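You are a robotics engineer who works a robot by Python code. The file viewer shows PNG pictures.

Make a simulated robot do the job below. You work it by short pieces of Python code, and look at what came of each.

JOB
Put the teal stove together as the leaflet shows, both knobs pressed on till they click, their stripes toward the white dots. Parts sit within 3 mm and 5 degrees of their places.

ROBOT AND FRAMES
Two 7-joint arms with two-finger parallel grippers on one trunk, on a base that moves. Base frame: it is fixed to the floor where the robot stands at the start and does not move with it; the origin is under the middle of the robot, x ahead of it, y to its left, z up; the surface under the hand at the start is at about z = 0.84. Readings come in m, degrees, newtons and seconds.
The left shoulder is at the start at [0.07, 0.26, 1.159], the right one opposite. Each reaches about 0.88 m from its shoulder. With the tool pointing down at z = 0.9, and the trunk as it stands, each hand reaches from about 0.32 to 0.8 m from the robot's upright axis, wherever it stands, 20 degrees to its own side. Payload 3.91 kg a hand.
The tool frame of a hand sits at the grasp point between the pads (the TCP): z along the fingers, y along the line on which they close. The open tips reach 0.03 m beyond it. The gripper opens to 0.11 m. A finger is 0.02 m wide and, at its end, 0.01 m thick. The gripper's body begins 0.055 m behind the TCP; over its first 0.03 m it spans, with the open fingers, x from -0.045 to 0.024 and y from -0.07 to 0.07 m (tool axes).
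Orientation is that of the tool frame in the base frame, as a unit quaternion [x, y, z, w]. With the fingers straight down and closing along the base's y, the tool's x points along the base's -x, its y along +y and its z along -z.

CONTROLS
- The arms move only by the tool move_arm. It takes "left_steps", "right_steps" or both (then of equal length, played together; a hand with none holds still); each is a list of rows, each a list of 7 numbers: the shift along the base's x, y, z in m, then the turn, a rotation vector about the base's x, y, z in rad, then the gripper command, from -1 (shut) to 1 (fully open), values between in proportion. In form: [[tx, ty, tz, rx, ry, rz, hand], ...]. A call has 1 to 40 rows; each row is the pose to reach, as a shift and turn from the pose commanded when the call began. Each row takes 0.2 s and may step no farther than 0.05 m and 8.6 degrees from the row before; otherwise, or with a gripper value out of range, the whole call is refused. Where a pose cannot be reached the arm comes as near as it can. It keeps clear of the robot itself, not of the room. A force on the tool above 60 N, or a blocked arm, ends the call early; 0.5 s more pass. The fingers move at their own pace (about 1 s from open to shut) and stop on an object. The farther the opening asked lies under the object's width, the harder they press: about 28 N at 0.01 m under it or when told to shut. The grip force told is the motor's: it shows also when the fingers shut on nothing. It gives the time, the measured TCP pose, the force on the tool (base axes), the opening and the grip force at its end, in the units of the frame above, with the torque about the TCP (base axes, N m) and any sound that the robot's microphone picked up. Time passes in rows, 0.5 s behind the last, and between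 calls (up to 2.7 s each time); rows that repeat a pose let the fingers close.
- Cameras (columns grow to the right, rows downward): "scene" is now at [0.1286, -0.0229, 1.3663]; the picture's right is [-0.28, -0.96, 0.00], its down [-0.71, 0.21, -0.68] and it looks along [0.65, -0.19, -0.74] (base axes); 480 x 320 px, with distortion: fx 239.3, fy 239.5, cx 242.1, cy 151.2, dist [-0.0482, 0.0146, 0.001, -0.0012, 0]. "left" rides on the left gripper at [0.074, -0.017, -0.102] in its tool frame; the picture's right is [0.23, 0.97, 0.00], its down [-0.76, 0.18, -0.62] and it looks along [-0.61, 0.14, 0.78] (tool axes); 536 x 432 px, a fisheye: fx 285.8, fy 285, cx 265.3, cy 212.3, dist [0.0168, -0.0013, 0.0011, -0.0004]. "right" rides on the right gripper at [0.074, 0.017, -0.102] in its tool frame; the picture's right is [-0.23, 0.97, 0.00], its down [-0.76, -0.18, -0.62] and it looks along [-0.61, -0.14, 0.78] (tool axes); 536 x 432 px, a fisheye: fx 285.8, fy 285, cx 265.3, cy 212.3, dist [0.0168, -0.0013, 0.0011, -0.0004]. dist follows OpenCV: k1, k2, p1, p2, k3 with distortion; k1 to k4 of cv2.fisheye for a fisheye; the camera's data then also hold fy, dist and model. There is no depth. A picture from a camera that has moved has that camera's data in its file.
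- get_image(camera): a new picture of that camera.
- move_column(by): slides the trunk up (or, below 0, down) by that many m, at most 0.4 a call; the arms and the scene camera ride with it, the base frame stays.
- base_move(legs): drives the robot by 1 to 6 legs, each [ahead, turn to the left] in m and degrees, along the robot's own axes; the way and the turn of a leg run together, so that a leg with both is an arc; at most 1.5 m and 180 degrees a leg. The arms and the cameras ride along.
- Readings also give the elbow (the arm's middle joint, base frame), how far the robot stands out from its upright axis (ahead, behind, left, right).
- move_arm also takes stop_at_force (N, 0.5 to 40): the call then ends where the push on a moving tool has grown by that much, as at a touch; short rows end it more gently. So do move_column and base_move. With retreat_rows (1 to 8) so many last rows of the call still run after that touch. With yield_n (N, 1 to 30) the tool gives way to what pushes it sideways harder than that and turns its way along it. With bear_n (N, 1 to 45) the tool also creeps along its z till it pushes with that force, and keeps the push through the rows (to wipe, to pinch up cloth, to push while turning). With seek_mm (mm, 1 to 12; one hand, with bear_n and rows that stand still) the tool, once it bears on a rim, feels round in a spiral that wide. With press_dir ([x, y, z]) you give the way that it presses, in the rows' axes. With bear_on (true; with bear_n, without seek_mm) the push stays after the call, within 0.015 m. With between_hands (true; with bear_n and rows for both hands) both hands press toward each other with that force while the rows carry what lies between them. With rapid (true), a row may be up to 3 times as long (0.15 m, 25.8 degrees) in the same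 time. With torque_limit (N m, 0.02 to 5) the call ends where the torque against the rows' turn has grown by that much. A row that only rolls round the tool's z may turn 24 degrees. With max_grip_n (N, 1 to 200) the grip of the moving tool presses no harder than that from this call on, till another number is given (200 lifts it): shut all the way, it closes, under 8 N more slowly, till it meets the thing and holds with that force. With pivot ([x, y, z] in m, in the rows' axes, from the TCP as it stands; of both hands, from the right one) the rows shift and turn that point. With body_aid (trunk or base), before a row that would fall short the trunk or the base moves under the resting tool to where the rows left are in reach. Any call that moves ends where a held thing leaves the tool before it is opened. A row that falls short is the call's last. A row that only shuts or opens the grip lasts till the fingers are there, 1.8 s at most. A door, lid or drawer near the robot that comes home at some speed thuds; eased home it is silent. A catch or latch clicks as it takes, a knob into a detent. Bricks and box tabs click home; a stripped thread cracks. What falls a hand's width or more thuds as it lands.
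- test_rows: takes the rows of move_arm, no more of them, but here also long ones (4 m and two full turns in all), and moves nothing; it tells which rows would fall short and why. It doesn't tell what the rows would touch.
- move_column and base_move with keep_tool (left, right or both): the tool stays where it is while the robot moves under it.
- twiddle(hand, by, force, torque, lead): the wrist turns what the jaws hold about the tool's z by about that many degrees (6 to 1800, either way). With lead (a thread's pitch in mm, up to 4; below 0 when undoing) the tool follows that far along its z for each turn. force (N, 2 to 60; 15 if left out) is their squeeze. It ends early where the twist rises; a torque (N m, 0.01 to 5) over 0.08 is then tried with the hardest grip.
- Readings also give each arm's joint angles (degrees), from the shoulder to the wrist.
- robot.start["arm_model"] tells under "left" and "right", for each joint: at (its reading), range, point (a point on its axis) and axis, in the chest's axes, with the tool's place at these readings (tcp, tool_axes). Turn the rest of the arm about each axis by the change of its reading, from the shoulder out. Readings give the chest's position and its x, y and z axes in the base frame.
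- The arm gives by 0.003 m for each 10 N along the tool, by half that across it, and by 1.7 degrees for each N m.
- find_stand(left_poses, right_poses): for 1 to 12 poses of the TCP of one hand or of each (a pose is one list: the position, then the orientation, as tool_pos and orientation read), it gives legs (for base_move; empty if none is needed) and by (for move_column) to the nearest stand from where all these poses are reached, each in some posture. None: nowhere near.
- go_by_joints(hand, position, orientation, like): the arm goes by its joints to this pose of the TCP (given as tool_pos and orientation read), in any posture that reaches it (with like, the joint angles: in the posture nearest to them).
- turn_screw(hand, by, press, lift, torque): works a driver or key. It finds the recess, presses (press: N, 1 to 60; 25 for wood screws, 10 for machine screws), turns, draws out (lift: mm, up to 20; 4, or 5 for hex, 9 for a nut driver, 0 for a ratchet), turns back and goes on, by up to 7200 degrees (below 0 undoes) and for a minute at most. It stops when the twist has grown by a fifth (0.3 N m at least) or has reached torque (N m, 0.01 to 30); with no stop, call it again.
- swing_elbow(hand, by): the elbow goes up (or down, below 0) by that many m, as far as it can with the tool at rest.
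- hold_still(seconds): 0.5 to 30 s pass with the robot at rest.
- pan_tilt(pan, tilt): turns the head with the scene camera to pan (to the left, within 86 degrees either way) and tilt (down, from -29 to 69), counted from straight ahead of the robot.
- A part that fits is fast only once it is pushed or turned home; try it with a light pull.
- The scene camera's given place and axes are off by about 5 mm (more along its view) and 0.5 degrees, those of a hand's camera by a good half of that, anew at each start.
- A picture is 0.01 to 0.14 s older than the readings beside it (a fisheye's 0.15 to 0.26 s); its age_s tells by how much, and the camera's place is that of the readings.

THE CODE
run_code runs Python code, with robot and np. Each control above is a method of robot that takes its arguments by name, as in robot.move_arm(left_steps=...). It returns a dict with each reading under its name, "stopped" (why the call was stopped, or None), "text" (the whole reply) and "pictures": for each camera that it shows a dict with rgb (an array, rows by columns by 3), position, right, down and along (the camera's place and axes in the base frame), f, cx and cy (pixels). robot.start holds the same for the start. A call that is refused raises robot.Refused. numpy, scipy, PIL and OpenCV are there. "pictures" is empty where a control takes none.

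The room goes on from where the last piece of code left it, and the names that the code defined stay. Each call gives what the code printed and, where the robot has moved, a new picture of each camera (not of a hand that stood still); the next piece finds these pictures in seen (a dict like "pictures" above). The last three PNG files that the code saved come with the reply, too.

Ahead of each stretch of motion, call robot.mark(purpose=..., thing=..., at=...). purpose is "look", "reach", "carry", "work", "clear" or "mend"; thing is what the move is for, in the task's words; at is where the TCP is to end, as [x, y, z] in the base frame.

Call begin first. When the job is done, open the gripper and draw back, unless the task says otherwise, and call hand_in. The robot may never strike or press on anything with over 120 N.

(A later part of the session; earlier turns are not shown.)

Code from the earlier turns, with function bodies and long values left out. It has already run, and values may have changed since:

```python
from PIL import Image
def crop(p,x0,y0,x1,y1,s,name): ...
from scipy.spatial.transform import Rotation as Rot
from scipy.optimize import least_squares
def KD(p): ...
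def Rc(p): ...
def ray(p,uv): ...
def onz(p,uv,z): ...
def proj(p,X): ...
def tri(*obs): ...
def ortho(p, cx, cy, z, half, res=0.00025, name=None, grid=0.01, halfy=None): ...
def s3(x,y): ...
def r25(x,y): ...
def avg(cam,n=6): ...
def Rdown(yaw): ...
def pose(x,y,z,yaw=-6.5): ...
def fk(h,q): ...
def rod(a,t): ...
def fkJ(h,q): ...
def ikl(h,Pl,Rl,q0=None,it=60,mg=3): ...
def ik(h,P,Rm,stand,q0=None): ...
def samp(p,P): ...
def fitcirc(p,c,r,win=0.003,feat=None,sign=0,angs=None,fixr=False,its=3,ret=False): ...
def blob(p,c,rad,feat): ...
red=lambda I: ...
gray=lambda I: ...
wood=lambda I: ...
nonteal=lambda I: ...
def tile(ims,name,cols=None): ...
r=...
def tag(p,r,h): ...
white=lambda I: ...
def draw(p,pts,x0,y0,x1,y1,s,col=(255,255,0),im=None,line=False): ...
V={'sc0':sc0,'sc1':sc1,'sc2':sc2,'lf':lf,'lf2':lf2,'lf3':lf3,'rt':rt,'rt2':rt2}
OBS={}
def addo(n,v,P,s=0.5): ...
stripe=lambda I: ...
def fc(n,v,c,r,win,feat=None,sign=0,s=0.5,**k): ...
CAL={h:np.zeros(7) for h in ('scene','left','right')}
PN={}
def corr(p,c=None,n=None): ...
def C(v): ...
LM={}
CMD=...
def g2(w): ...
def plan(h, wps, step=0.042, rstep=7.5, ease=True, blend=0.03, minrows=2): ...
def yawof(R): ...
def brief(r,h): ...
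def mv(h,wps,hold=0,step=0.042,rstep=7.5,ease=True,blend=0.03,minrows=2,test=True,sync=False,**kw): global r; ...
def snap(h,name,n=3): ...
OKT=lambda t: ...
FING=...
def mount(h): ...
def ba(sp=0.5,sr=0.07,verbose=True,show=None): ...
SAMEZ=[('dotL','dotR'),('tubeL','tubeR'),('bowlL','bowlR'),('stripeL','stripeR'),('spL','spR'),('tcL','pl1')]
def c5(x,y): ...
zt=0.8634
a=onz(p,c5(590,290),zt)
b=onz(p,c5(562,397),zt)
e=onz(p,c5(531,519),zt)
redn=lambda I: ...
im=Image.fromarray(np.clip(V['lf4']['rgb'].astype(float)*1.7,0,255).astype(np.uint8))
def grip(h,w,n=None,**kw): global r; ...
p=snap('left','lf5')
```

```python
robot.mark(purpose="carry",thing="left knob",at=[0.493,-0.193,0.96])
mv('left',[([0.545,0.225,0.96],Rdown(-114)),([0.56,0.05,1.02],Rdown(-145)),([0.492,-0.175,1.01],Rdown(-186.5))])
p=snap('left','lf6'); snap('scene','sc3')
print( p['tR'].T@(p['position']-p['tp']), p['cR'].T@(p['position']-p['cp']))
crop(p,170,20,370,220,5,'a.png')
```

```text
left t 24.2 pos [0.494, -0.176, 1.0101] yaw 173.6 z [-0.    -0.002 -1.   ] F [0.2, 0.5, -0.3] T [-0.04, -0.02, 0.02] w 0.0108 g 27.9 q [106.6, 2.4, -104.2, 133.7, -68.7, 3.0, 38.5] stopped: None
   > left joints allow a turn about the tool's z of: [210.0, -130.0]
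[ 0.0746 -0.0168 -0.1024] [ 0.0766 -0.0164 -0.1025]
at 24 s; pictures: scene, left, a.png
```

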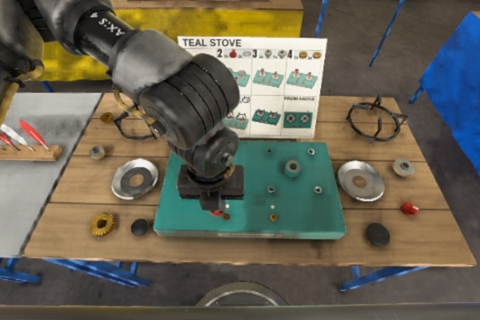

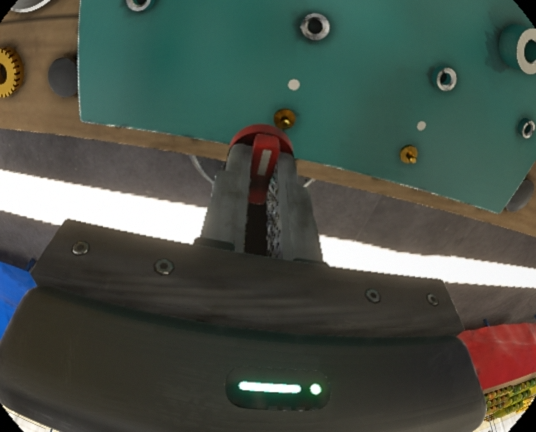

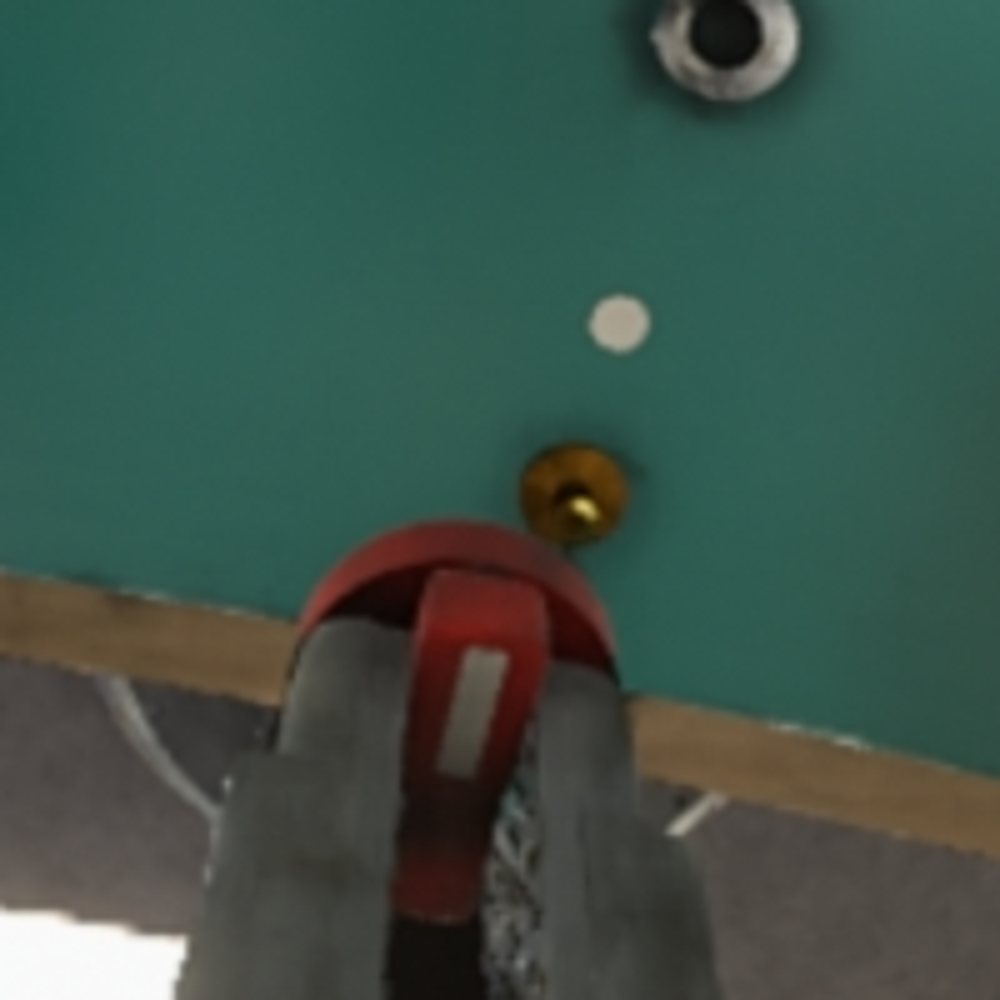

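```python
def fc(n,v,c,r,win,feat=None,sign=0,s=0.5,quiet=False,**k):
    p=C(v);f=fitcirc(p,c,r,win,feat,sign,**k)
    if not quiet: print(n,v,*f)
    OBS[(n,v)]=(proj(p,f[0]),s);return f
def fb(n,v,c,rad,feat,s=0.5,quiet=False):
    p=C(v);b=blob(p,c,rad,feat)
    if not quiet: print(n,v,b)
    OBS[(n,v)]=(proj(p,b),s);return b
for n in ('dotL','dotR'): fb(n,'lf6',LM[n],0.011,red,0.3); fb(n,'sc3',LM[n],0.011,red)
fc('tubeR','lf6',LM['tubeR'],0.0095,0.003,red,1,angs=range(-40,200,4),s=0.8)
fb('stripeL','lf5',LM['stripeL'],0.011,stripe,1.5)
brass=lambda I:(I[...,0]-I[...,2])/(I.sum(-1)+30)*400
U_=np.array([np.cos(np.radians(-6.5)),np.sin(np.radians(-6.5)),0]);V_=np.array([-U_[1],U_[0],0])
for v in ('lf6','rt','sc0','sc2'):
    for n in 'LR': fc('sp'+n,v,LM['dot'+n]-0.028*U_+[0,0,0.001],0.008,0.003,brass,-1,s=0.4 if v=='lf6' else 0.7)
SK={}
for b in 'LR':
    for nm,a,c in (('FL',-1,1),('FR',-1,-1),('BL',1,1),('BR',1,-1)): SK['k'+b+nm]=LM['tube'+b]+0.0594*(a*U_+c*V_)+[0,0,-0.013]
ims=[]
for v in ('lf6','lf2','rt2','rt','sc2'):
    for n,c in SK.items(): ims.append(ortho(C(v),*c,0.015,0.0002,grid=0))
tile(ims,'a.png',8)
ba()
tile([ortho(C('lf6'),*LM['spL'],0.015,0.00005,grid=0.005),ortho(C('lf6'),*LM['spR'],0.015,0.00005,grid=0.005)],'b.png')
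```

```text
dotL lf6 [ 0.5236 -0.1954  0.9077]
dotL sc3 [ 0.521  -0.1965  0.9077]
dotR lf6 [ 0.5111 -0.3052  0.9077]
dotR sc3 [ 0.5084 -0.3056  0.9077]
tubeR lf6 [ 0.6073 -0.3753  0.9282] 0.00978 0.13 52
stripeL lf5 [0.5399 0.2546 0.8634]
spL lf6 [ 0.4967 -0.1927  0.9087] 0.0079 0.14 72
spR lf6 [ 0.4837 -0.3026  0.9087] 0.00883 0.2 71
spL rt [ 0.4951 -0.1929  0.9087] 0.00763 0.4 72
spR rt [ 0.4818 -0.3016  0.9087] 0.00808 0.43 72
spL sc0 [ 0.4931 -0.1928  0.9087] 0.00683 0.42 72
spR sc0 [ 0.4815 -0.3029  0.9087] 0.00783 0.56 69
spL sc2 [ 0.494  -0.1926  0.9087] 0.00619 0.3 70
spR sc2 [ 0.4796 -0.3007  0.9087] 0.00733 0.31 72
scene [-1.43 -4.23  2.17  0.27  0.24  0.1   0.01] +- [1.82 2.58 1.91 0.23 0.16 0.1  0.19]
left [ 2.28  1.02  2.87 -0.17 -0.02 -0.09  0.05] +- [0.49 0.71 1.35 0.16 0.14 0.11 0.19]
right [-2.3   1.94  2.12 -0.2  -0.06 -0.12  0.02] +- [1.44 1.48 1.66 0.19 0.17 0.13 0.19]
bodyS [0.7449 0.1879 0.8776] [1.4 1.1 2.1]
bowlL [0.655  0.0657 0.8388] [1.1 1.  1.8]
bowlR [ 0.5874 -0.5864  0.8388] [1.4 1.5 1.8]
capB [ 0.4323 -0.5712  0.8468] [1.6 2.2 3.6]
dotL [ 0.5225 -0.1958  0.9072] [0.6 0.6 1.5]
dotR [ 0.51   -0.3054  0.9072] [0.7 0.8 1.5]
ringB [0.5264 0.1318 0.8503] [0.7 2.1 3.1]
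spL [ 0.4958 -0.1929  0.9088] [0.7 0.6 1.6]
spR [ 0.4829 -0.3023  0.9088] [0.8 0.9 1.6]
stripeL [0.5384 0.2543 0.8639] [0.5 0.6 1.5]
stripeR [ 0.484  -0.6956  0.8639] [1.4 1.6 1.5]
tubeL [ 0.6313 -0.1514  0.9285] [1.  1.  1.5]
tubeR [ 0.6058 -0.3742  0.9285] [1.  1.  1.5]
chi2 26.48025680314263 dof 82
fingers left [[0.6, 0.5], [-0.1, -0.8], [-0.4, 0.4], [-0.5, 0.2], [-0.0, -0.5], [1.1, -0.1]] [-0.0005  0.0005  0.0001]
lf5 [-0.44 -0.01  0.04 -0.    0.02 -0.01] {'stripeL': (-2.7, 0.3)}
at 24 s; pictures: a.png, b.png
```

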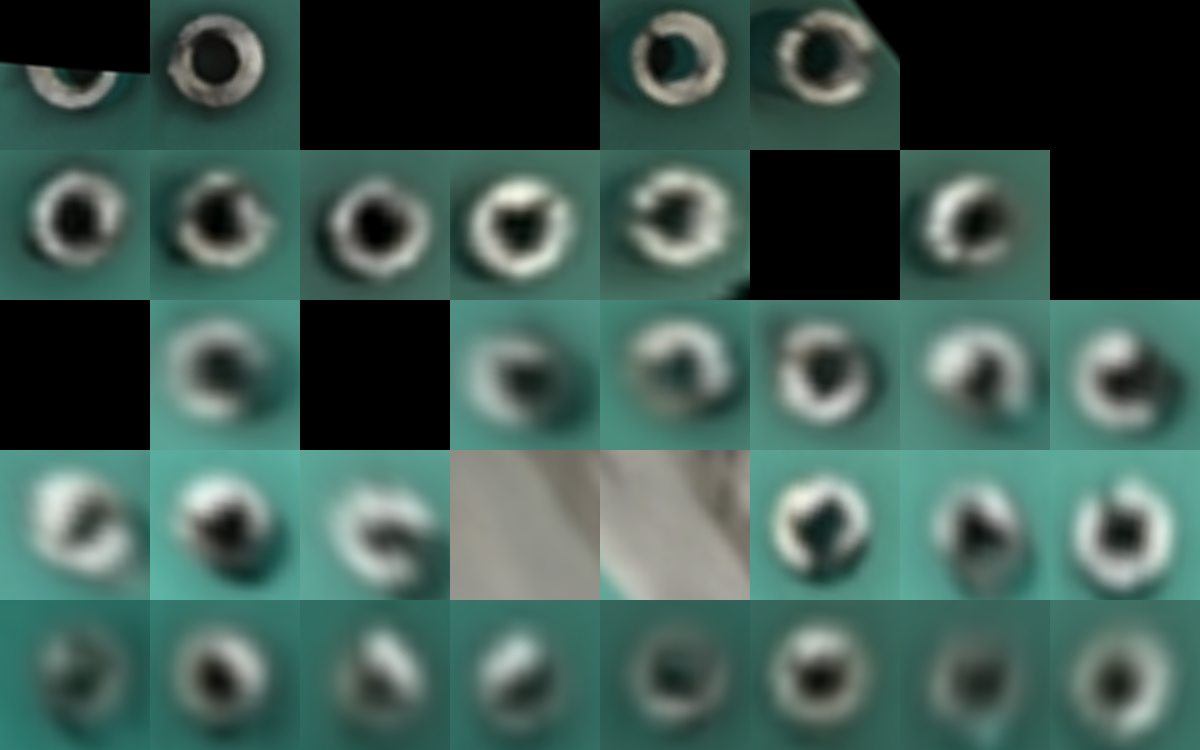

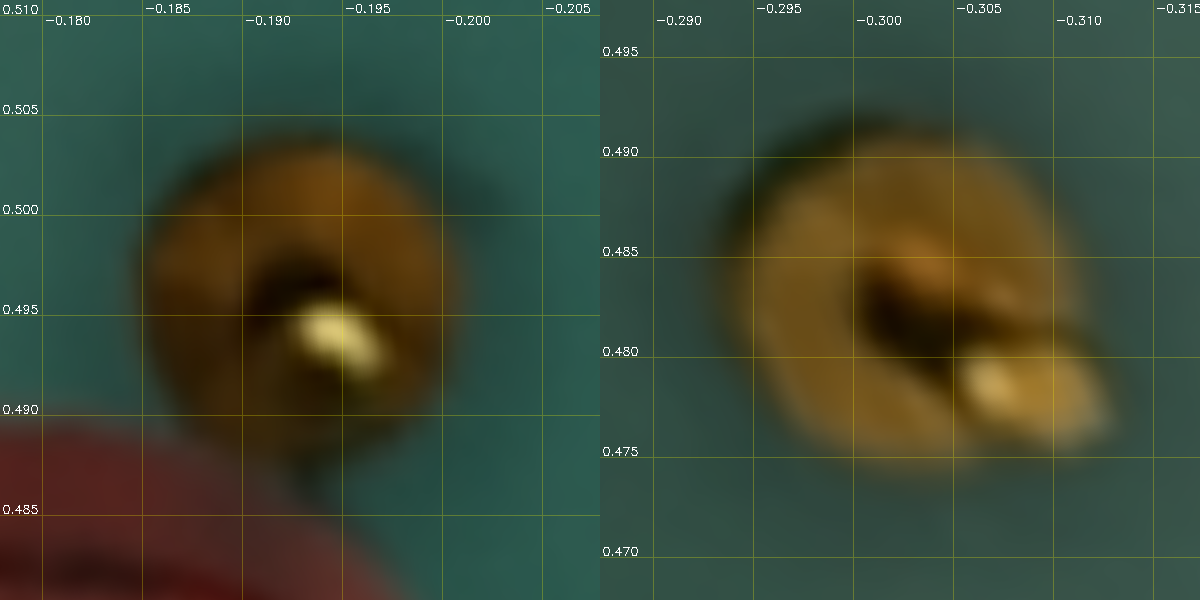

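```python
del OBS[('stripeL','lf5')]
def TC(v):
    # picture in a tool-fixed upright frame: x = tool x, y = -tool y, z = -tool z
    q=corr(mount(V[v]['h'])); F=np.diag([1.,-1,-1]); q['rgb']=V[v]['rgb']
    for k in ('position','right','down','along'): q[k]=F@q[k]
    return q
def bright(p,g=1.6):
    q=dict(p);q['rgb']=np.clip(255*(p['rgb']/255.)**(1/g),0,255).astype(np.uint8);return q
q=TC('lf6');print(q['position'])
for z in (-0.040,-0.042,-0.044): print(fitcirc(q,(0,0,z),0.0185,0.003,redn,-1,angs=range(-70,75,3)),fitcirc(TC('lf5'),(0,0,z),0.0185,0.003,redn,-1,angs=range(-70,75,3)))
tile([ortho(bright(q),0,0,z,0.03,0.0001,grid=0.005) for z in (-0.03,-0.014)],'a.png')
for v,ns in (('lf6',['kLFR','kRFL','kRFR']),('lf2',['kLFL','kLFR','kLBL','kLBR','kRFL','kRBL']),('rt2',['kLFR','kLBR','kRFL','kRFR','kRBL','kRBR']),('rt',['kLFL','kLFR','kRFR','kRBR']),('sc2',list(SK))):
    for n in ns: fc(n,v,SK[n]+[.001,0,0],0.0092,0.0035,nonteal,-1,s=0.4 if v=='lf6' else 0.7,quiet=v!='lf6')
SAMEZ+=[('kLFR',n) for n in SK if n!='kLFR']
ba()
```

```text
[0.0719 0.0137 0.1015]
(array([ 0.0008,  0.0001, -0.04  ]), np.float64(0.01813), np.float64(0.08), 47) (array([ 0.0021,  0.0004, -0.04  ]), np.float64(0.01696), np.float64(0.11), 49)
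(array([-0.0002, -0.0001, -0.042 ]), np.float64(0.01838), np.float64(0.08), 47) (array([ 0.0011,  0.0003, -0.042 ]), np.float64(0.01721), np.float64(0.11), 49)
(array([-0.0012, -0.0002, -0.044 ]), np.float64(0.01861), np.float64(0.08), 48) (array([-0.   ,  0.   , -0.044]), np.float64(0.01756), np.float64(0.1), 49)
kLFR lf6 [ 0.5663 -0.2025  0.9152] 0.00955 0.11 72
kRFL lf6 [ 0.5543 -0.3088  0.9152] 0.00982 0.11 72
kRFR lf6 [ 0.5411 -0.4256  0.9152] 0.01011 0.26 72
scene [-1.56 -4.24  2.07  0.27  0.24  0.08  0.  ] +- [1.75 2.51 1.86 0.22 0.15 0.1  0.19]
left [ 2.42  1.03  2.88 -0.15 -0.05 -0.08  0.07] +- [0.44 0.71 1.32 0.16 0.11 0.1  0.18]
right [-2.09  1.95  2.11 -0.21 -0.06 -0.18  0.02] +- [1.36 1.46 1.6  0.18 0.15 0.12 0.19]
bodyS [0.7447 0.1878 0.8774] [1.4 1.  2.1]
bowlL [0.6548 0.0657 0.8389] [1.  0.9 1.8]
bowlR [ 0.5874 -0.5864  0.8389] [1.4 1.4 1.8]
capB [ 0.4325 -0.5713  0.8468] [1.5 2.1 3.6]
dotL [ 0.5225 -0.1958  0.9072] [0.6 0.6 1.4]
dotR [ 0.51   -0.3054  0.9072] [0.7 0.8 1.4]
kLBL [ 0.6961 -0.1     0.915 ] [1.3 1.3 1.4]
kLBR [ 0.6826 -0.2162  0.915 ] [1.2 1.4 1.4]
kLFL [ 0.5799 -0.0864  0.915 ] [1.  1.1 1.4]
kLFR [ 0.5663 -0.2027  0.915 ] [0.7 0.6 1.4]
kRBL [ 0.6713 -0.3218  0.915 ] [1.3 1.4 1.4]
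kRBR [ 0.6566 -0.4392  0.915 ] [1.3 1.3 1.4]
kRFL [ 0.5542 -0.309   0.915 ] [0.8 0.9 1.4]
kRFR [ 0.5408 -0.4257  0.915 ] [0.9 1.1 1.4]
ringB [0.5262 0.132  0.8505] [0.7 2.  3.1]
spL [ 0.4958 -0.1929  0.9088] [0.7 0.6 1.5]
spR [ 0.4828 -0.3023  0.9088] [0.8 0.8 1.5]
stripeL [0.5381 0.2544 0.8641] [0.5 0.6 1.5]
stripeR [ 0.4842 -0.6957  0.8641] [1.4 1.5 1.5]
tubeL [ 0.6311 -0.1513  0.9286] [0.9 0.9 1.4]
tubeR [ 0.6057 -0.3741  0.9286] [0.9 0.9 1.4]
chi2 26.5802630846735 dof 117
fingers left [[0.5, 0.5], [-0.2, -0.8], [-0.5, 0.4], [-0.6, 0.2], [-0.1, -0.5], [1.1, -0.1]] [-0.0005  0.0005  0.0001]
at 24 s; pictures: a.png
```

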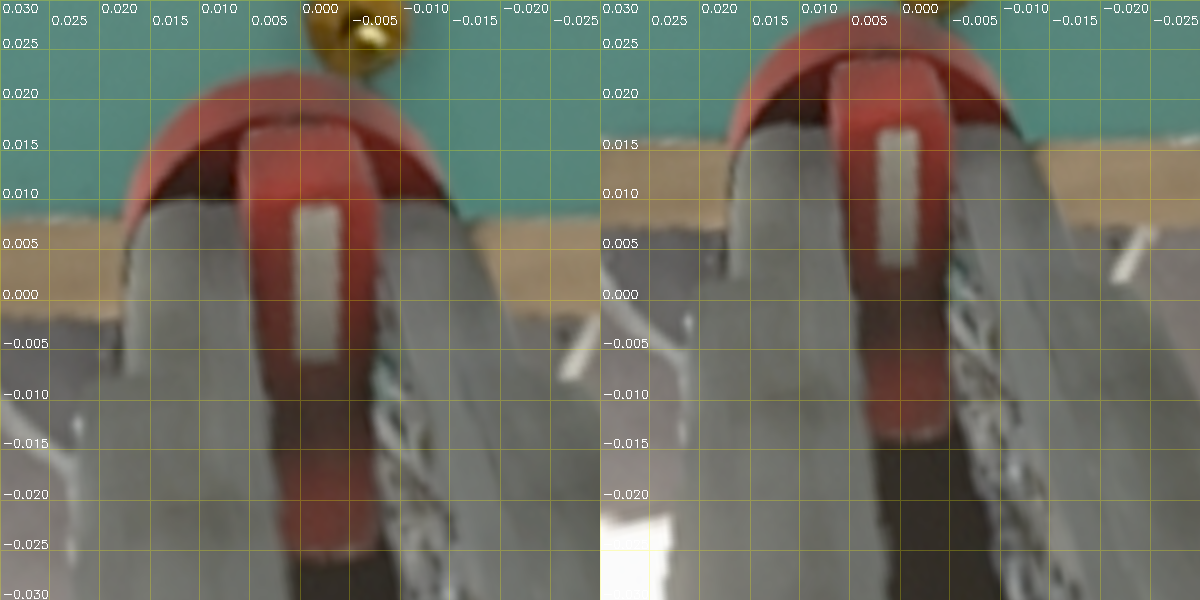

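```python
def est(v):
    p=V[v];m=mount(p['h']);Rt=Rc(p)@Rc(m).T;a=p['position']-Rt@m['position']
    print('est: cam',a,'read',p['tp'],'cmd',p['cp'],'yaw %.2f'%yawof(Rt),'z',Rt[:,2]);return (a+p['tp'])/2
def resync(v): CMD[V[v]['h']][0]=est(v)
resync('lf6')
robot.mark(purpose="carry",thing="left knob",at=[0.4957,-0.1929,0.969])
mv('left',[([0.4957,-0.1925,0.985],),([0.4957,-0.1929,0.969],)],step=0.02,blend=0.01)
p=snap('left','lf7');est('lf7');s=snap('scene','sc4')
for n in ('dotL','dotR'): fb(n,'lf7',LM[n],0.011,red,0.3)
for n in ['kLFR','kRFL']: fc(n,'lf7',LM[n],0.0095,0.003,nonteal,-1,s=0.4)
fc('spR','lf7',LM['spR'],0.008,0.003,brass,-1,s=0.7)
crop(s,190,180,270,245,10,'a.png')
ba(show=['spL','dotL','spR'])
```

```text
est: cam [ 0.4945 -0.1759  1.0096] read [ 0.494  -0.176   1.0101] cmd [ 0.492 -0.175  1.01 ] yaw 173.58 z [-0.0023 -0.0036 -1.    ]
left t 25.5 pos [0.494, -0.1928, 0.9702] yaw 173.5 z [ 0.004 -0.002 -1.   ] F [0.7, -0.5, 0.2] T [-0.03, 0.02, -0.05] w 0.0108 g 28.0 q [101.1, -1.2, -107.9, 129.0, -69.1, -2.6, 36.6] stopped: None
   > left joints allow a turn about the tool's z of: [210.0, -130.0]
est: cam [ 0.4947 -0.1918  0.9699] read [ 0.494  -0.1928  0.9702] cmd [ 0.4957 -0.1929  0.969 ] yaw 173.54 z [ 0.0014 -0.0022 -1.    ]
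dotL lf7 [ 0.5221 -0.1951  0.9072]
dotR lf7 [ 0.5095 -0.3052  0.9072]
kLFR lf7 [ 0.5662 -0.2019  0.915 ] 0.00945 0.09 72
kRFL lf7 [ 0.554  -0.3087  0.915 ] 0.00975 0.08 72
spR lf7 [ 0.4824 -0.3024  0.9088] 0.00871 0.19 68
scene [-1.79 -4.32  1.92  0.28  0.25  0.08  0.01] +- [1.72 2.5  1.85 0.22 0.15 0.1  0.19]
left [ 2.61  1.12  2.91 -0.16 -0.07 -0.09  0.04] +- [0.44 0.71 1.28 0.15 0.11 0.09 0.18]
right [-1.84  2.01  1.85 -0.21 -0.05 -0.17  0.02] +- [1.33 1.45 1.58 0.18 0.15 0.12 0.19]
dotL [ 0.5223 -0.1956  0.9078] [0.6 0.4 1.4]
spL [ 0.4957 -0.1928  0.9093] [0.6 0.5 1.5]
spR [ 0.4828 -0.3021  0.9093] [0.7 0.7 1.4]
chi2 28.790726031507603 dof 127
fingers left [[0.5, 0.5], [-0.2, -0.8], [-0.5, 0.4], [-0.5, 0.2], [-0.1, -0.5], [1.1, -0.1]] [-0.0005  0.0005  0.0002]
at 25 s; pictures: scene, left, a.png
```

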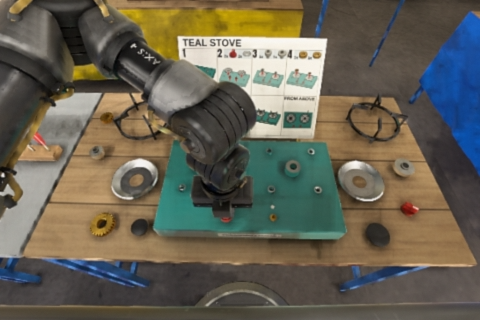

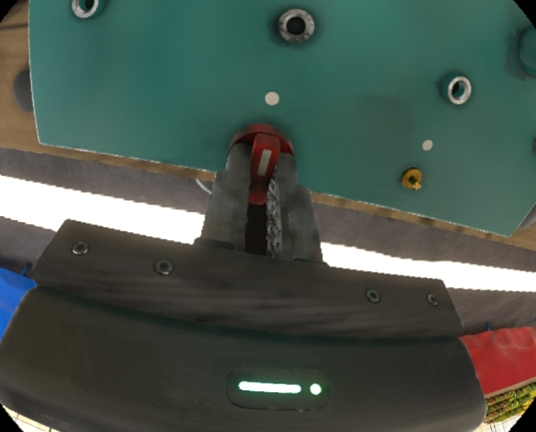

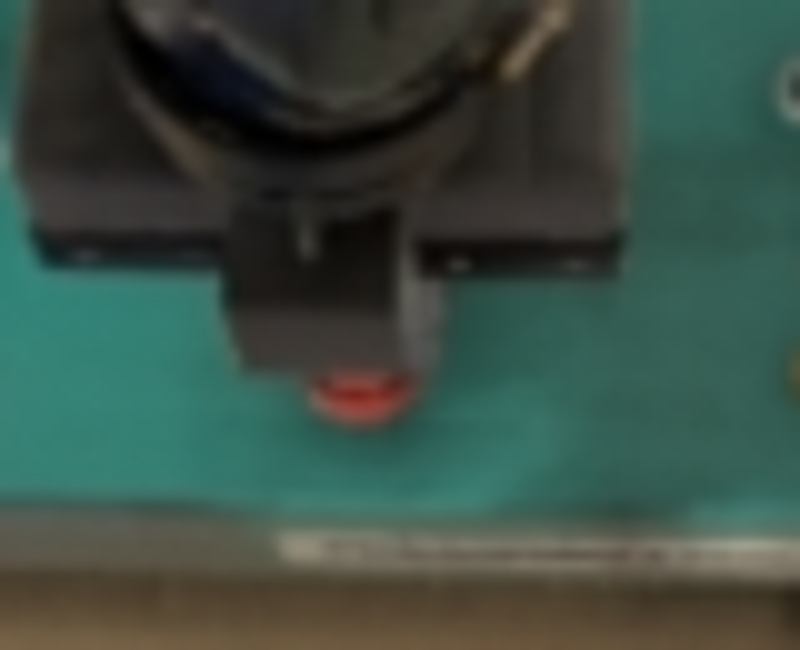

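```python
def eff(v,set=True):
    p=C(v);m=corr(mount(p['h']));Rt=Rc(p)@Rc(m).T;a=p['position']-Rt@m['position']
    print('eff',a,'yaw %.2f'%yawof(Rt),'read',p['tp'],'cmd',p['cp'])
    if set: CMD[p['h']][0]=a
    return a,Rt
eff('lf7')
robot.mark(purpose="work",thing="left knob",at=[0.4954,-0.1928,0.953])
mv('left',[([0.4954,-0.1928,0.967],),([0.4954,-0.1928,0.950],)],step=0.004,blend=0.001,ease=False,stop_at_force=8)
```

```text
eff [ 0.4948 -0.1921  0.9697] yaw 173.54 read [ 0.494  -0.1928  0.9702] cmd [ 0.4957 -0.1929  0.969 ]
left t 27.1 pos [0.4951, -0.1915, 0.9548] yaw 173.5 z [ 0.002 -0.    -1.   ] F [-1.4, 0.1, -3.9] T [-0.01, 0.03, -0.01] w 0.0108 g 27.5 q [99.7, -1.7, -110.0, 128.0, -68.1, -4.5, 35.7] stopped: stopped in row 5 (left hand): the force on the tool changed by as much as was asked; the commanded pose now lies on the row's line, as far along as the tool got
   > left joints allow a turn about the tool's z of: [200.0, -130.0]
   > heard: snap
   > stopped in row 5 (left hand): the force on the tool changed by as much as was asked; the commanded pose now lies on the row's line, as far along as the tool got
at 27 s; pictures: scene, left
```

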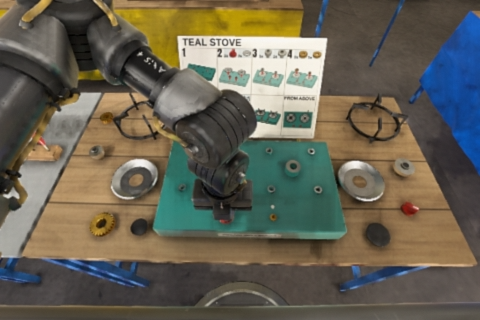

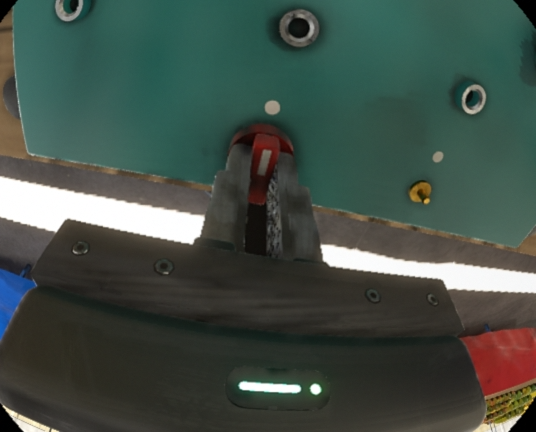

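```python
def rows(h,rr,**kw):
    global r
    g=g2(CMD[h][2])
    r=robot.move_arm(**{h+'_steps':[[float(a) for a in list(x)+[0]*(6-len(x))]+[g] for x in rr]},**kw);CMD[h][0]=np.array(r[h+'_tool_pos']);brief(r,h);return r
rows('left',[[0,0,-0.003],[0,0,-0.005],[0,0,-0.005],[0,0,-0.005]])
p=snap('left','lf8');est('lf8')
rows('left',[[0,0,0.003],[0,0,0.005],[0,0,0.005],[0,0,0.005]])
p=snap('left','lf9');est('lf9')
for v in ('lf8','lf9'):
    for n in ('dotL','dotR'): fb(n,v,LM[n],0.009,red,0.3)
    for n in ['kLFR','kRFL']: fc(n,v,LM[n],0.0095,0.003,nonteal,-1,s=0.4)
ortho(bright(TC('lf9')),0.01,0,-0.046,0.03,0.0001,'a.png',grid=0.005);
```

```text
left t 27.9 pos [0.495, -0.1915, 0.9548] yaw 173.5 z [ 0.002 -0.    -1.   ] F [0.9, 1.2, 12.2] T [0.07, 0.1, -0.01] w 0.0108 g 27.8 q [99.6, -1.6, -110.0, 127.8, -68.1, -4.5, 35.5] stopped: None
   > left_mean force: [0.39, 1.87, 12.11]
   > right_mean force: [0.0, -0.35, 0.07]
   > left joints allow a turn about the tool's z of: [200.0, -130.0]
est: cam [ 0.4949 -0.1923  0.9546] read [ 0.495  -0.1915  0.9548] cmd [ 0.495  -0.1915  0.9548] yaw 173.41 z [ 0.0024 -0.0005 -1.    ]
left t 28.8 pos [0.4951, -0.1916, 0.9548] yaw 173.5 z [ 0.002  0.002 -1.   ] F [-0.1, 2.6, -2.9] T [0.08, 0.05, -0.01] w 0.0108 g 28.1 q [99.7, -1.7, -109.9, 127.9, -68.2, -4.4, 35.7] stopped: None
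   > left_mean force: [-0.37, 2.8, -3.23]
   > right_mean force: [-0.3, 0.04, -0.24]
   > left joints allow a turn about the tool's z of: [200.0, -130.0]
est: cam [ 0.4949 -0.1923  0.9545] read [ 0.4951 -0.1916  0.9548] cmd [ 0.4951 -0.1916  0.9548] yaw 173.43 z [ 0.0016  0.0007 -1.    ]
dotL lf8 [ 0.5217 -0.1957  0.9078]
dotR lf8 [ 0.5089 -0.3057  0.9078]
kLFR lf8 [ 0.5655 -0.2026  0.9155] 0.00947 0.05 72
kRFL lf8 [ 0.5532 -0.3094  0.9155] 0.00975 0.07 72
dotL lf9 [ 0.5217 -0.1958  0.9078]
dotR lf9 [ 0.5089 -0.3057  0.9078]
kLFR lf9 [ 0.5655 -0.2026  0.9155] 0.00946 0.05 72
kRFL lf9 [ 0.5533 -0.3094  0.9155] 0.00976 0.07 72
at 29 s; pictures: scene, a.png
```

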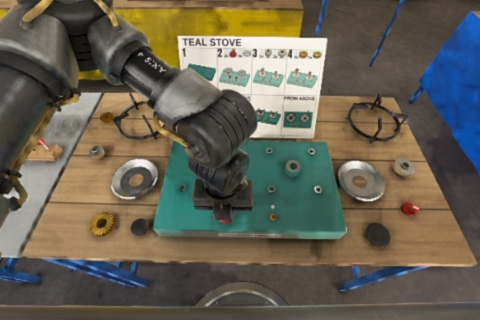

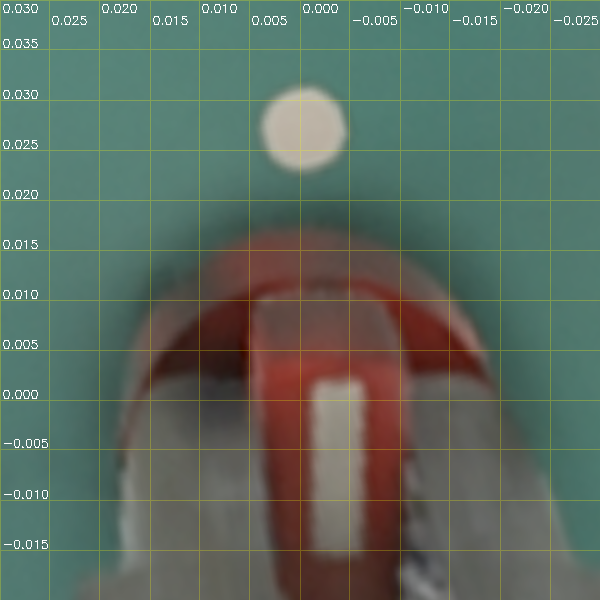

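```python
def dirv(a): return np.array([np.cos(np.radians(a)),np.sin(np.radians(a)),0])
Z=np.array([0,0,1.])
def Rtilt(yaw,phi,th): return Rot.from_rotvec(np.cross(Z,dirv(phi))*np.radians(th))*Rdown(yaw)
robot.mark(purpose="clear",thing="left knob",at=[0.5,-0.185,1.01])
grip('left',0.026)
robot.mark(purpose="reach",thing="left drip bowl",at=[0.63,0.135,0.875])
tgt=LM['bowlL']+dirv(110)*0.10+[0,0,0.10]
mv('left',[([0.497,-0.19,1.0],),([0.57,-0.02,1.02],Rtilt(188,105,15)),(tgt,Rtilt(200,110,40))],blend=0.025)
p=snap('left','lf10');est('lf10');snap('scene','sc5')
crop(bright(p,1.3),230,20,536,290,4,'a.png')
```

```text
left t 29.7 pos [0.4955, -0.1927, 0.956] yaw 173.5 z [ 0.002  0.002 -1.   ] F [0.0, 0.0, -1.1] T [0.02, 0.01, 0.01] w 0.026 g 0.1 q [99.8, -1.8, -109.8, 127.8, -68.2, -4.2, 35.7] stopped: None
   > left_mean force: [-0.34, 1.01, -1.12]
   > right_mean force: [0.03, -0.09, 0.07]
   > left joints allow a turn about the tool's z of: [200.0, -130.0]
left t 32.6 pos [0.6189, 0.1601, 0.9389] yaw -160.2 z [ 0.218 -0.605 -0.766] F [0.9, -0.2, -0.8] T [0.0, -0.03, -0.04] w 0.026 g 0.1 q [86.6, 82.8, -111.2, 114.1, -35.1, 13.5, -34.7] stopped: None
   > left joints allow a turn about the tool's z of: [130.0, -200.0]
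est: cam [0.6189 0.1604 0.9401] read [0.6189 0.1601 0.9389] cmd [0.6205 0.1598 0.9393] yaw -160.08 z [ 0.2186 -0.6044 -0.7661]
at 33 s; pictures: scene, left, a.png
```

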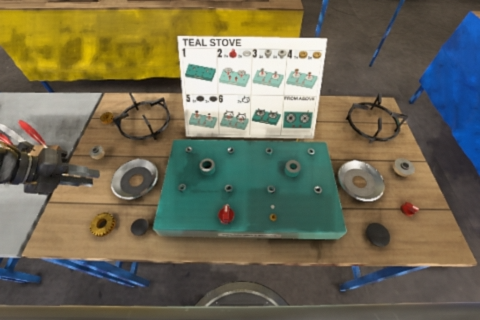

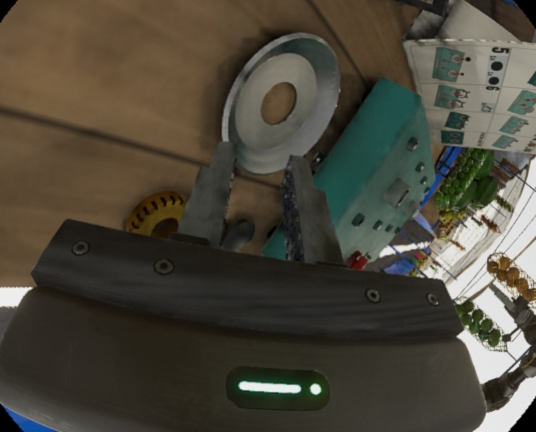

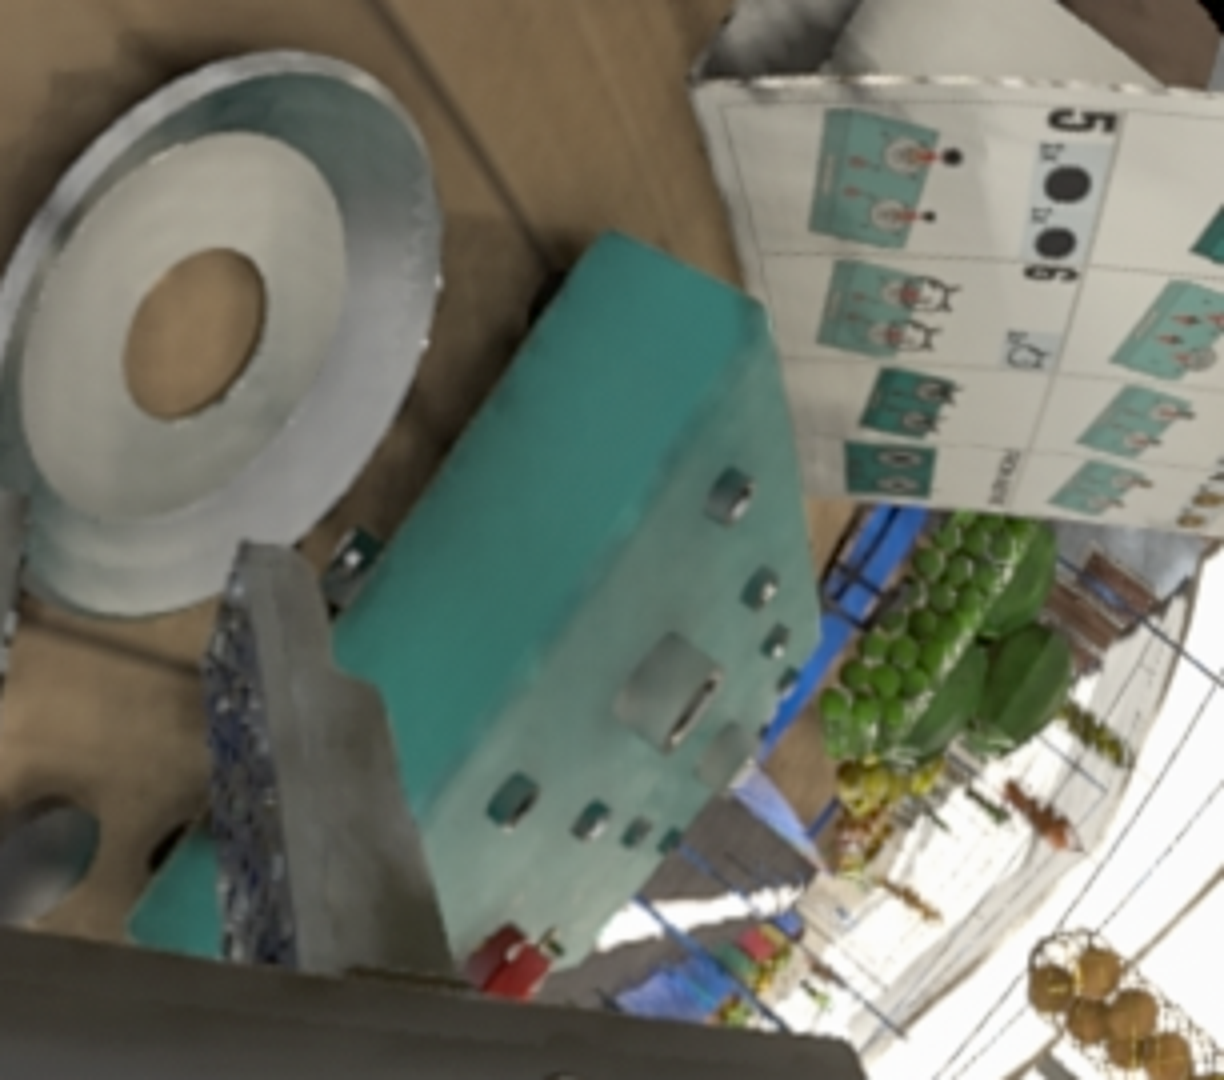

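```python
def cc(x,y,x0,y0,s): return np.array([(x+.5)/s-.5+x0,(y+.5)/s-.5+y0])
fc('bowlL','lf10',LM['bowlL'],0.0195,0.004,wood,-1)
OBS[('tubeL','lf10')]=(cc(695,708,230,20,4),0.7)
OBS[('kLBL','lf10')]=(cc(741,503,230,20,4),0.8)
OBS[('kLFL','lf10')]=(cc(522,808,230,20,4),0.8)
OBS[('kLFR','lf10')]=(cc(598,828,230,20,4),0.8)
OBS[('kLBR','lf10')]=(cc(768,594,230,20,4),0.8)
for k in [k for k in OBS if k[1]=='lf9']: del OBS[k]
ba(show=['bowlL','tubeL','dotL','kLFL','spL','spR'])
def circ(c,r,a0=0,a1=360): 
    a=np.radians(np.linspace(a0,a1,121));return np.array(c)+r*np.c_[np.cos(a),np.sin(a),0*a]
crop(bright(V['lf10'],1.3),210,22,352,182,7,'a.png')
crop(bright(V['lf4'],1.5),355,235,465,285,12,'b.png')
```

```text
bowlL lf10 [0.6561 0.0635 0.8393] 0.02011 0.23 72
scene [-1.88 -4.45  1.16  0.34  0.24  0.1   0.  ] +- [1.71 2.48 1.79 0.22 0.15 0.1  0.19]
left [ 2.45  1.03  1.89 -0.32 -0.09 -0.08  0.03] +- [0.43 0.65 1.07 0.12 0.1  0.09 0.17]
right [-1.74  2.38  1.14 -0.24 -0.04 -0.14  0.01] +- [1.3  1.43 1.54 0.18 0.15 0.11 0.19]
bowlL [0.6552 0.0657 0.8408] [0.6 0.8 1.1]
dotL [ 0.5225 -0.1954  0.909 ] [0.5 0.4 1.1]
kLFL [ 0.58   -0.086   0.9166] [0.8 1.  1.1]
spL [ 0.4958 -0.1926  0.9105] [0.6 0.5 1.2]
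spR [ 0.4828 -0.3019  0.9105] [0.7 0.7 1.2]
tubeL [ 0.6316 -0.151   0.93  ] [0.8 0.8 1.1]
chi2 36.47051195178971 dof 147
fingers left [[0.3, 0.4], [-0.1, -0.8], [-0.4, 0.3], [-0.5, 0.2], [-0.3, -0.6], [0.9, -0.3]] [-0.0005  0.0007 -0.0002]
at 33 s; pictures: a.png, b.png
```

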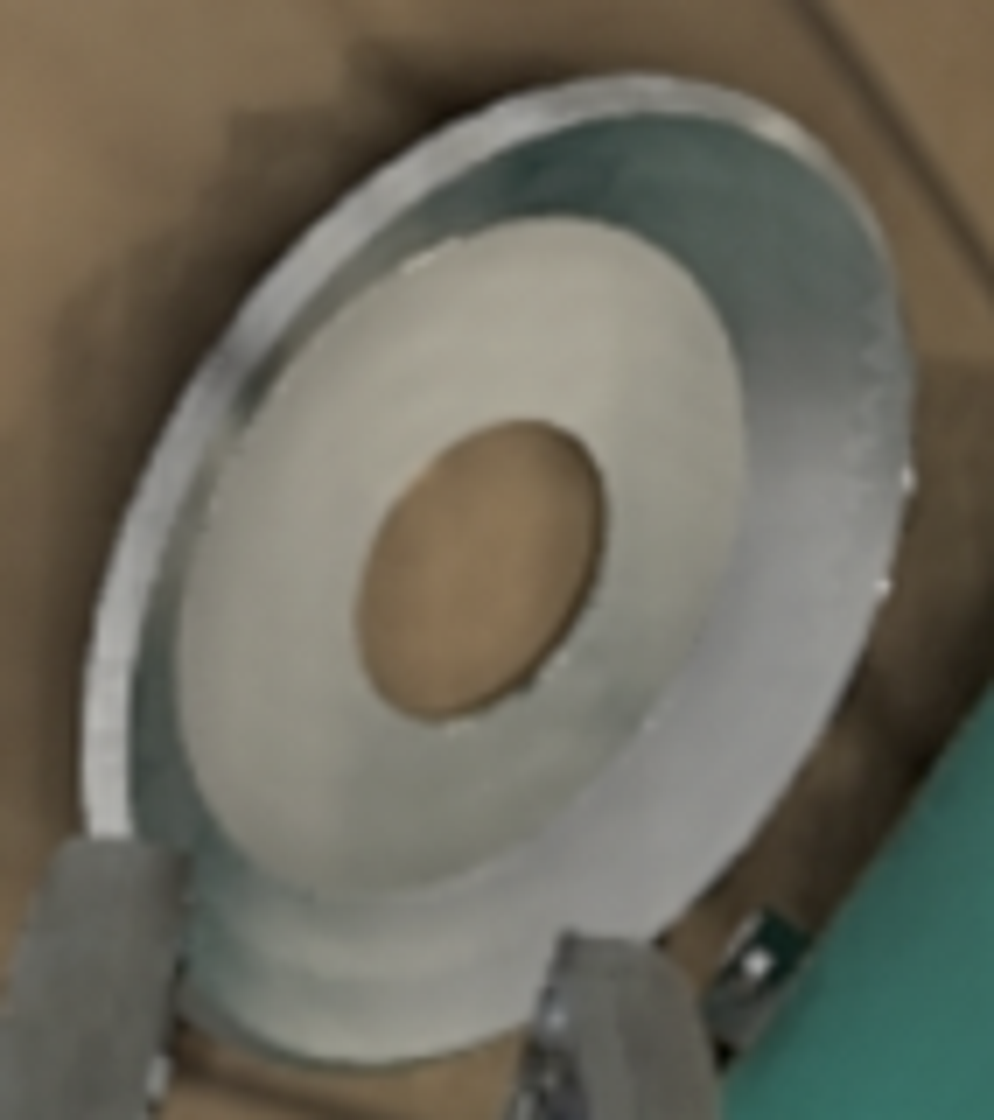

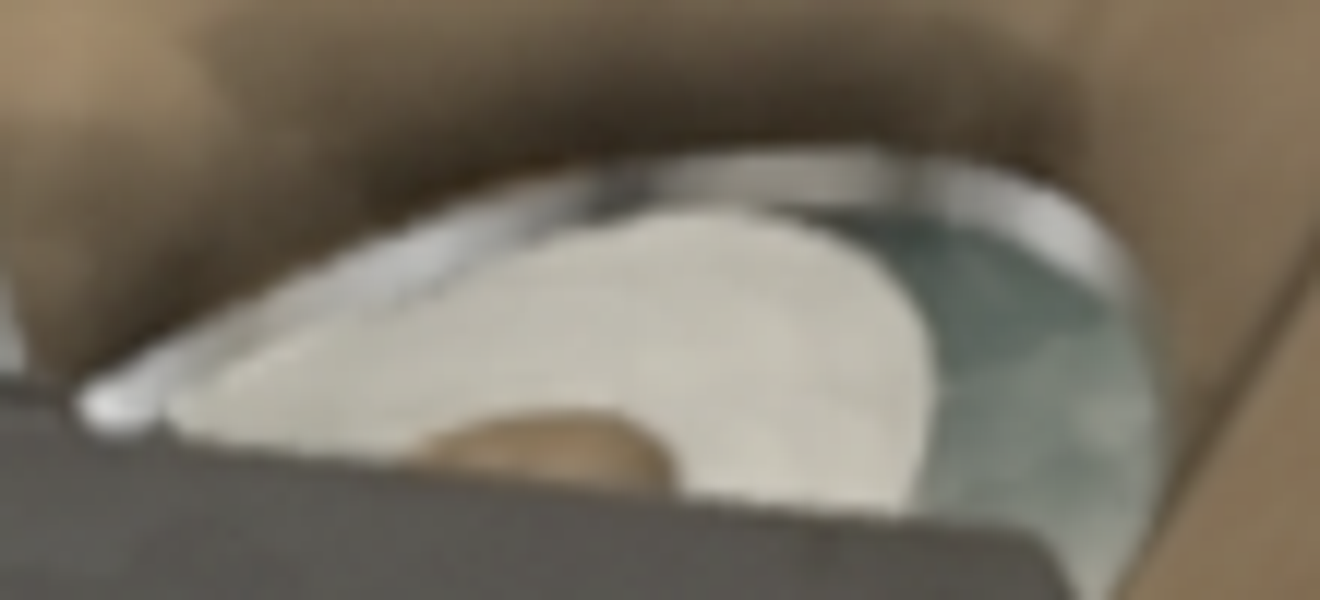

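```python
p=C('lf10')
E={'floor':[(560,214),(680,250),(740,370),(745,480),(715,600),(640,735),(520,848),(380,900),(250,860),(185,740),(180,620),(230,460),(330,320),(440,245)],
'inner':[(660,112),(560,130),(450,185),(340,280),(230,410),(165,540),(133,680),(132,800),(760,135),(912,400),(905,500),(880,600),(830,725),(740,845),(690,900)],
'outer':[(640,73),(520,97),(400,165),(290,262),(200,375),(120,530),(85,690),(84,790),(760,100)],
'hole':[(525,419),(590,460),(608,530),(585,615),(525,690),(440,722),(375,685),(356,610),(385,515),(450,445)]}
def f(x):
    out=[]
    for k,(rr,z) in zip(E,[(x[2],x[3]),(x[4],x[5]),(x[6],x[7]),(x[8],x[3])]):
        P=onz(p,[cc(*a,210,22,7) for a in E[k]],z);out+=list((np.hypot(P[:,0]-x[0],P[:,1]-x[1])-rr)*1000)
    return np.r_[out,(x[0]-0.6552)*1500,(x[1]-0.0657)*1500]
s=least_squares(f,[.655,.066,.045,.842,.063,.857,.065,.855,.02]);print(s.x,np.abs(s.fun).mean())
for v in ('lf6','lf2','rt2','rt'):
    n='tubeL' if v=='lf2' else 'tubeR'
    print(v,fitcirc(C(v),LM[n],0.019,0.003,nonteal,-1,angs=range(20,170,4) if v=='lf6' else None))
```

```text
[0.6553 0.0657 0.0465 0.8415 0.0623 0.8569 0.0666 0.8551 0.0207] 0.3425843582019014
lf6 (array([ 0.6058, -0.3738,  0.93  ]), np.float64(0.01961), np.float64(0.12), 38)
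lf2 (array([ 0.6315, -0.1516,  0.93  ]), np.float64(0.02086), np.float64(0.4), 72)
rt2 (array([ 0.6056, -0.3737,  0.93  ]), np.float64(0.02098), np.float64(0.38), 71)
rt (array([ 0.6058, -0.3736,  0.93  ]), np.float64(0.02036), np.float64(0.32), 71)
at 33 s; pictures: none, as the robot has not moved
```

```python
def bowlgrasp(c,phi,yaw,s=0.008,n=0.0025,th=45):
    d=dirv(phi);t=np.radians(th);zt=-np.sin(t)*d-np.cos(t)*Z;nn=-np.cos(t)*d+np.sin(t)*Z
    top=np.array([c[0],c[1],0.8557])+0.0642*d
    return top+zt*(s-0.03)+nn*n,Rtilt(yaw,phi,th),zt
G,RG,zt=bowlgrasp((0.6553,0.0657),110,200);print(G)
eff('lf10')
robot.mark(purpose="reach",thing="left drip bowl",at=list(G))
mv('left',[(G-zt*0.03,RG,0.014),(G-zt*0.013,RG,0.014)],step=0.02,blend=0.01)
p=snap('left','lf11');a,Rt=eff('lf11',False)
fc('bowlL','lf11',LM['bowlL'],0.0205,0.003,wood,-1)
im=draw(C('lf11'),circ((0.6553,0.0657,0.8569),0.0623),170,0,430,260,4,line=True);draw(C('lf11'),circ((0.6553,0.0657,0.8551),0.0666),170,0,430,260,4,im=im,line=True)
draw(C('lf11'),[a+Rt@[x,y,z] for x in (0.01,-0.01) for y in (-.007,.007) for z in (0.03,0.035,0.04)],170,0,430,260,4,(255,0,0),im=im)
Image.fromarray(im).save('a.png')
```

```text
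[0.6286 0.139  0.873 ]
eff [0.6184 0.1606 0.94  ] yaw -160.12 read [0.6189 0.1601 0.9389] cmd [0.6205 0.1598 0.9393]
left t 34.0 pos [0.6271, 0.1459, 0.8824] yaw -159.5 z [ 0.241 -0.665 -0.707] F [-0.6, -0.3, -0.8] T [0.0, 0.05, -0.03] w 0.0152 g 0.1 q [75.7, 77.5, -114.2, 107.1, -19.0, 15.5, -37.9] stopped: None
   > left joints allow a turn about the tool's z of: [130.0, -210.0]
eff [0.6274 0.1458 0.882 ] yaw -159.52 read [0.6271 0.1459 0.8824] cmd [0.6255 0.1476 0.8822]
bowlL lf11 [0.6562 0.0652 0.8408] 0.01951 0.27 70
at 34 s; pictures: scene, left, a.png
```

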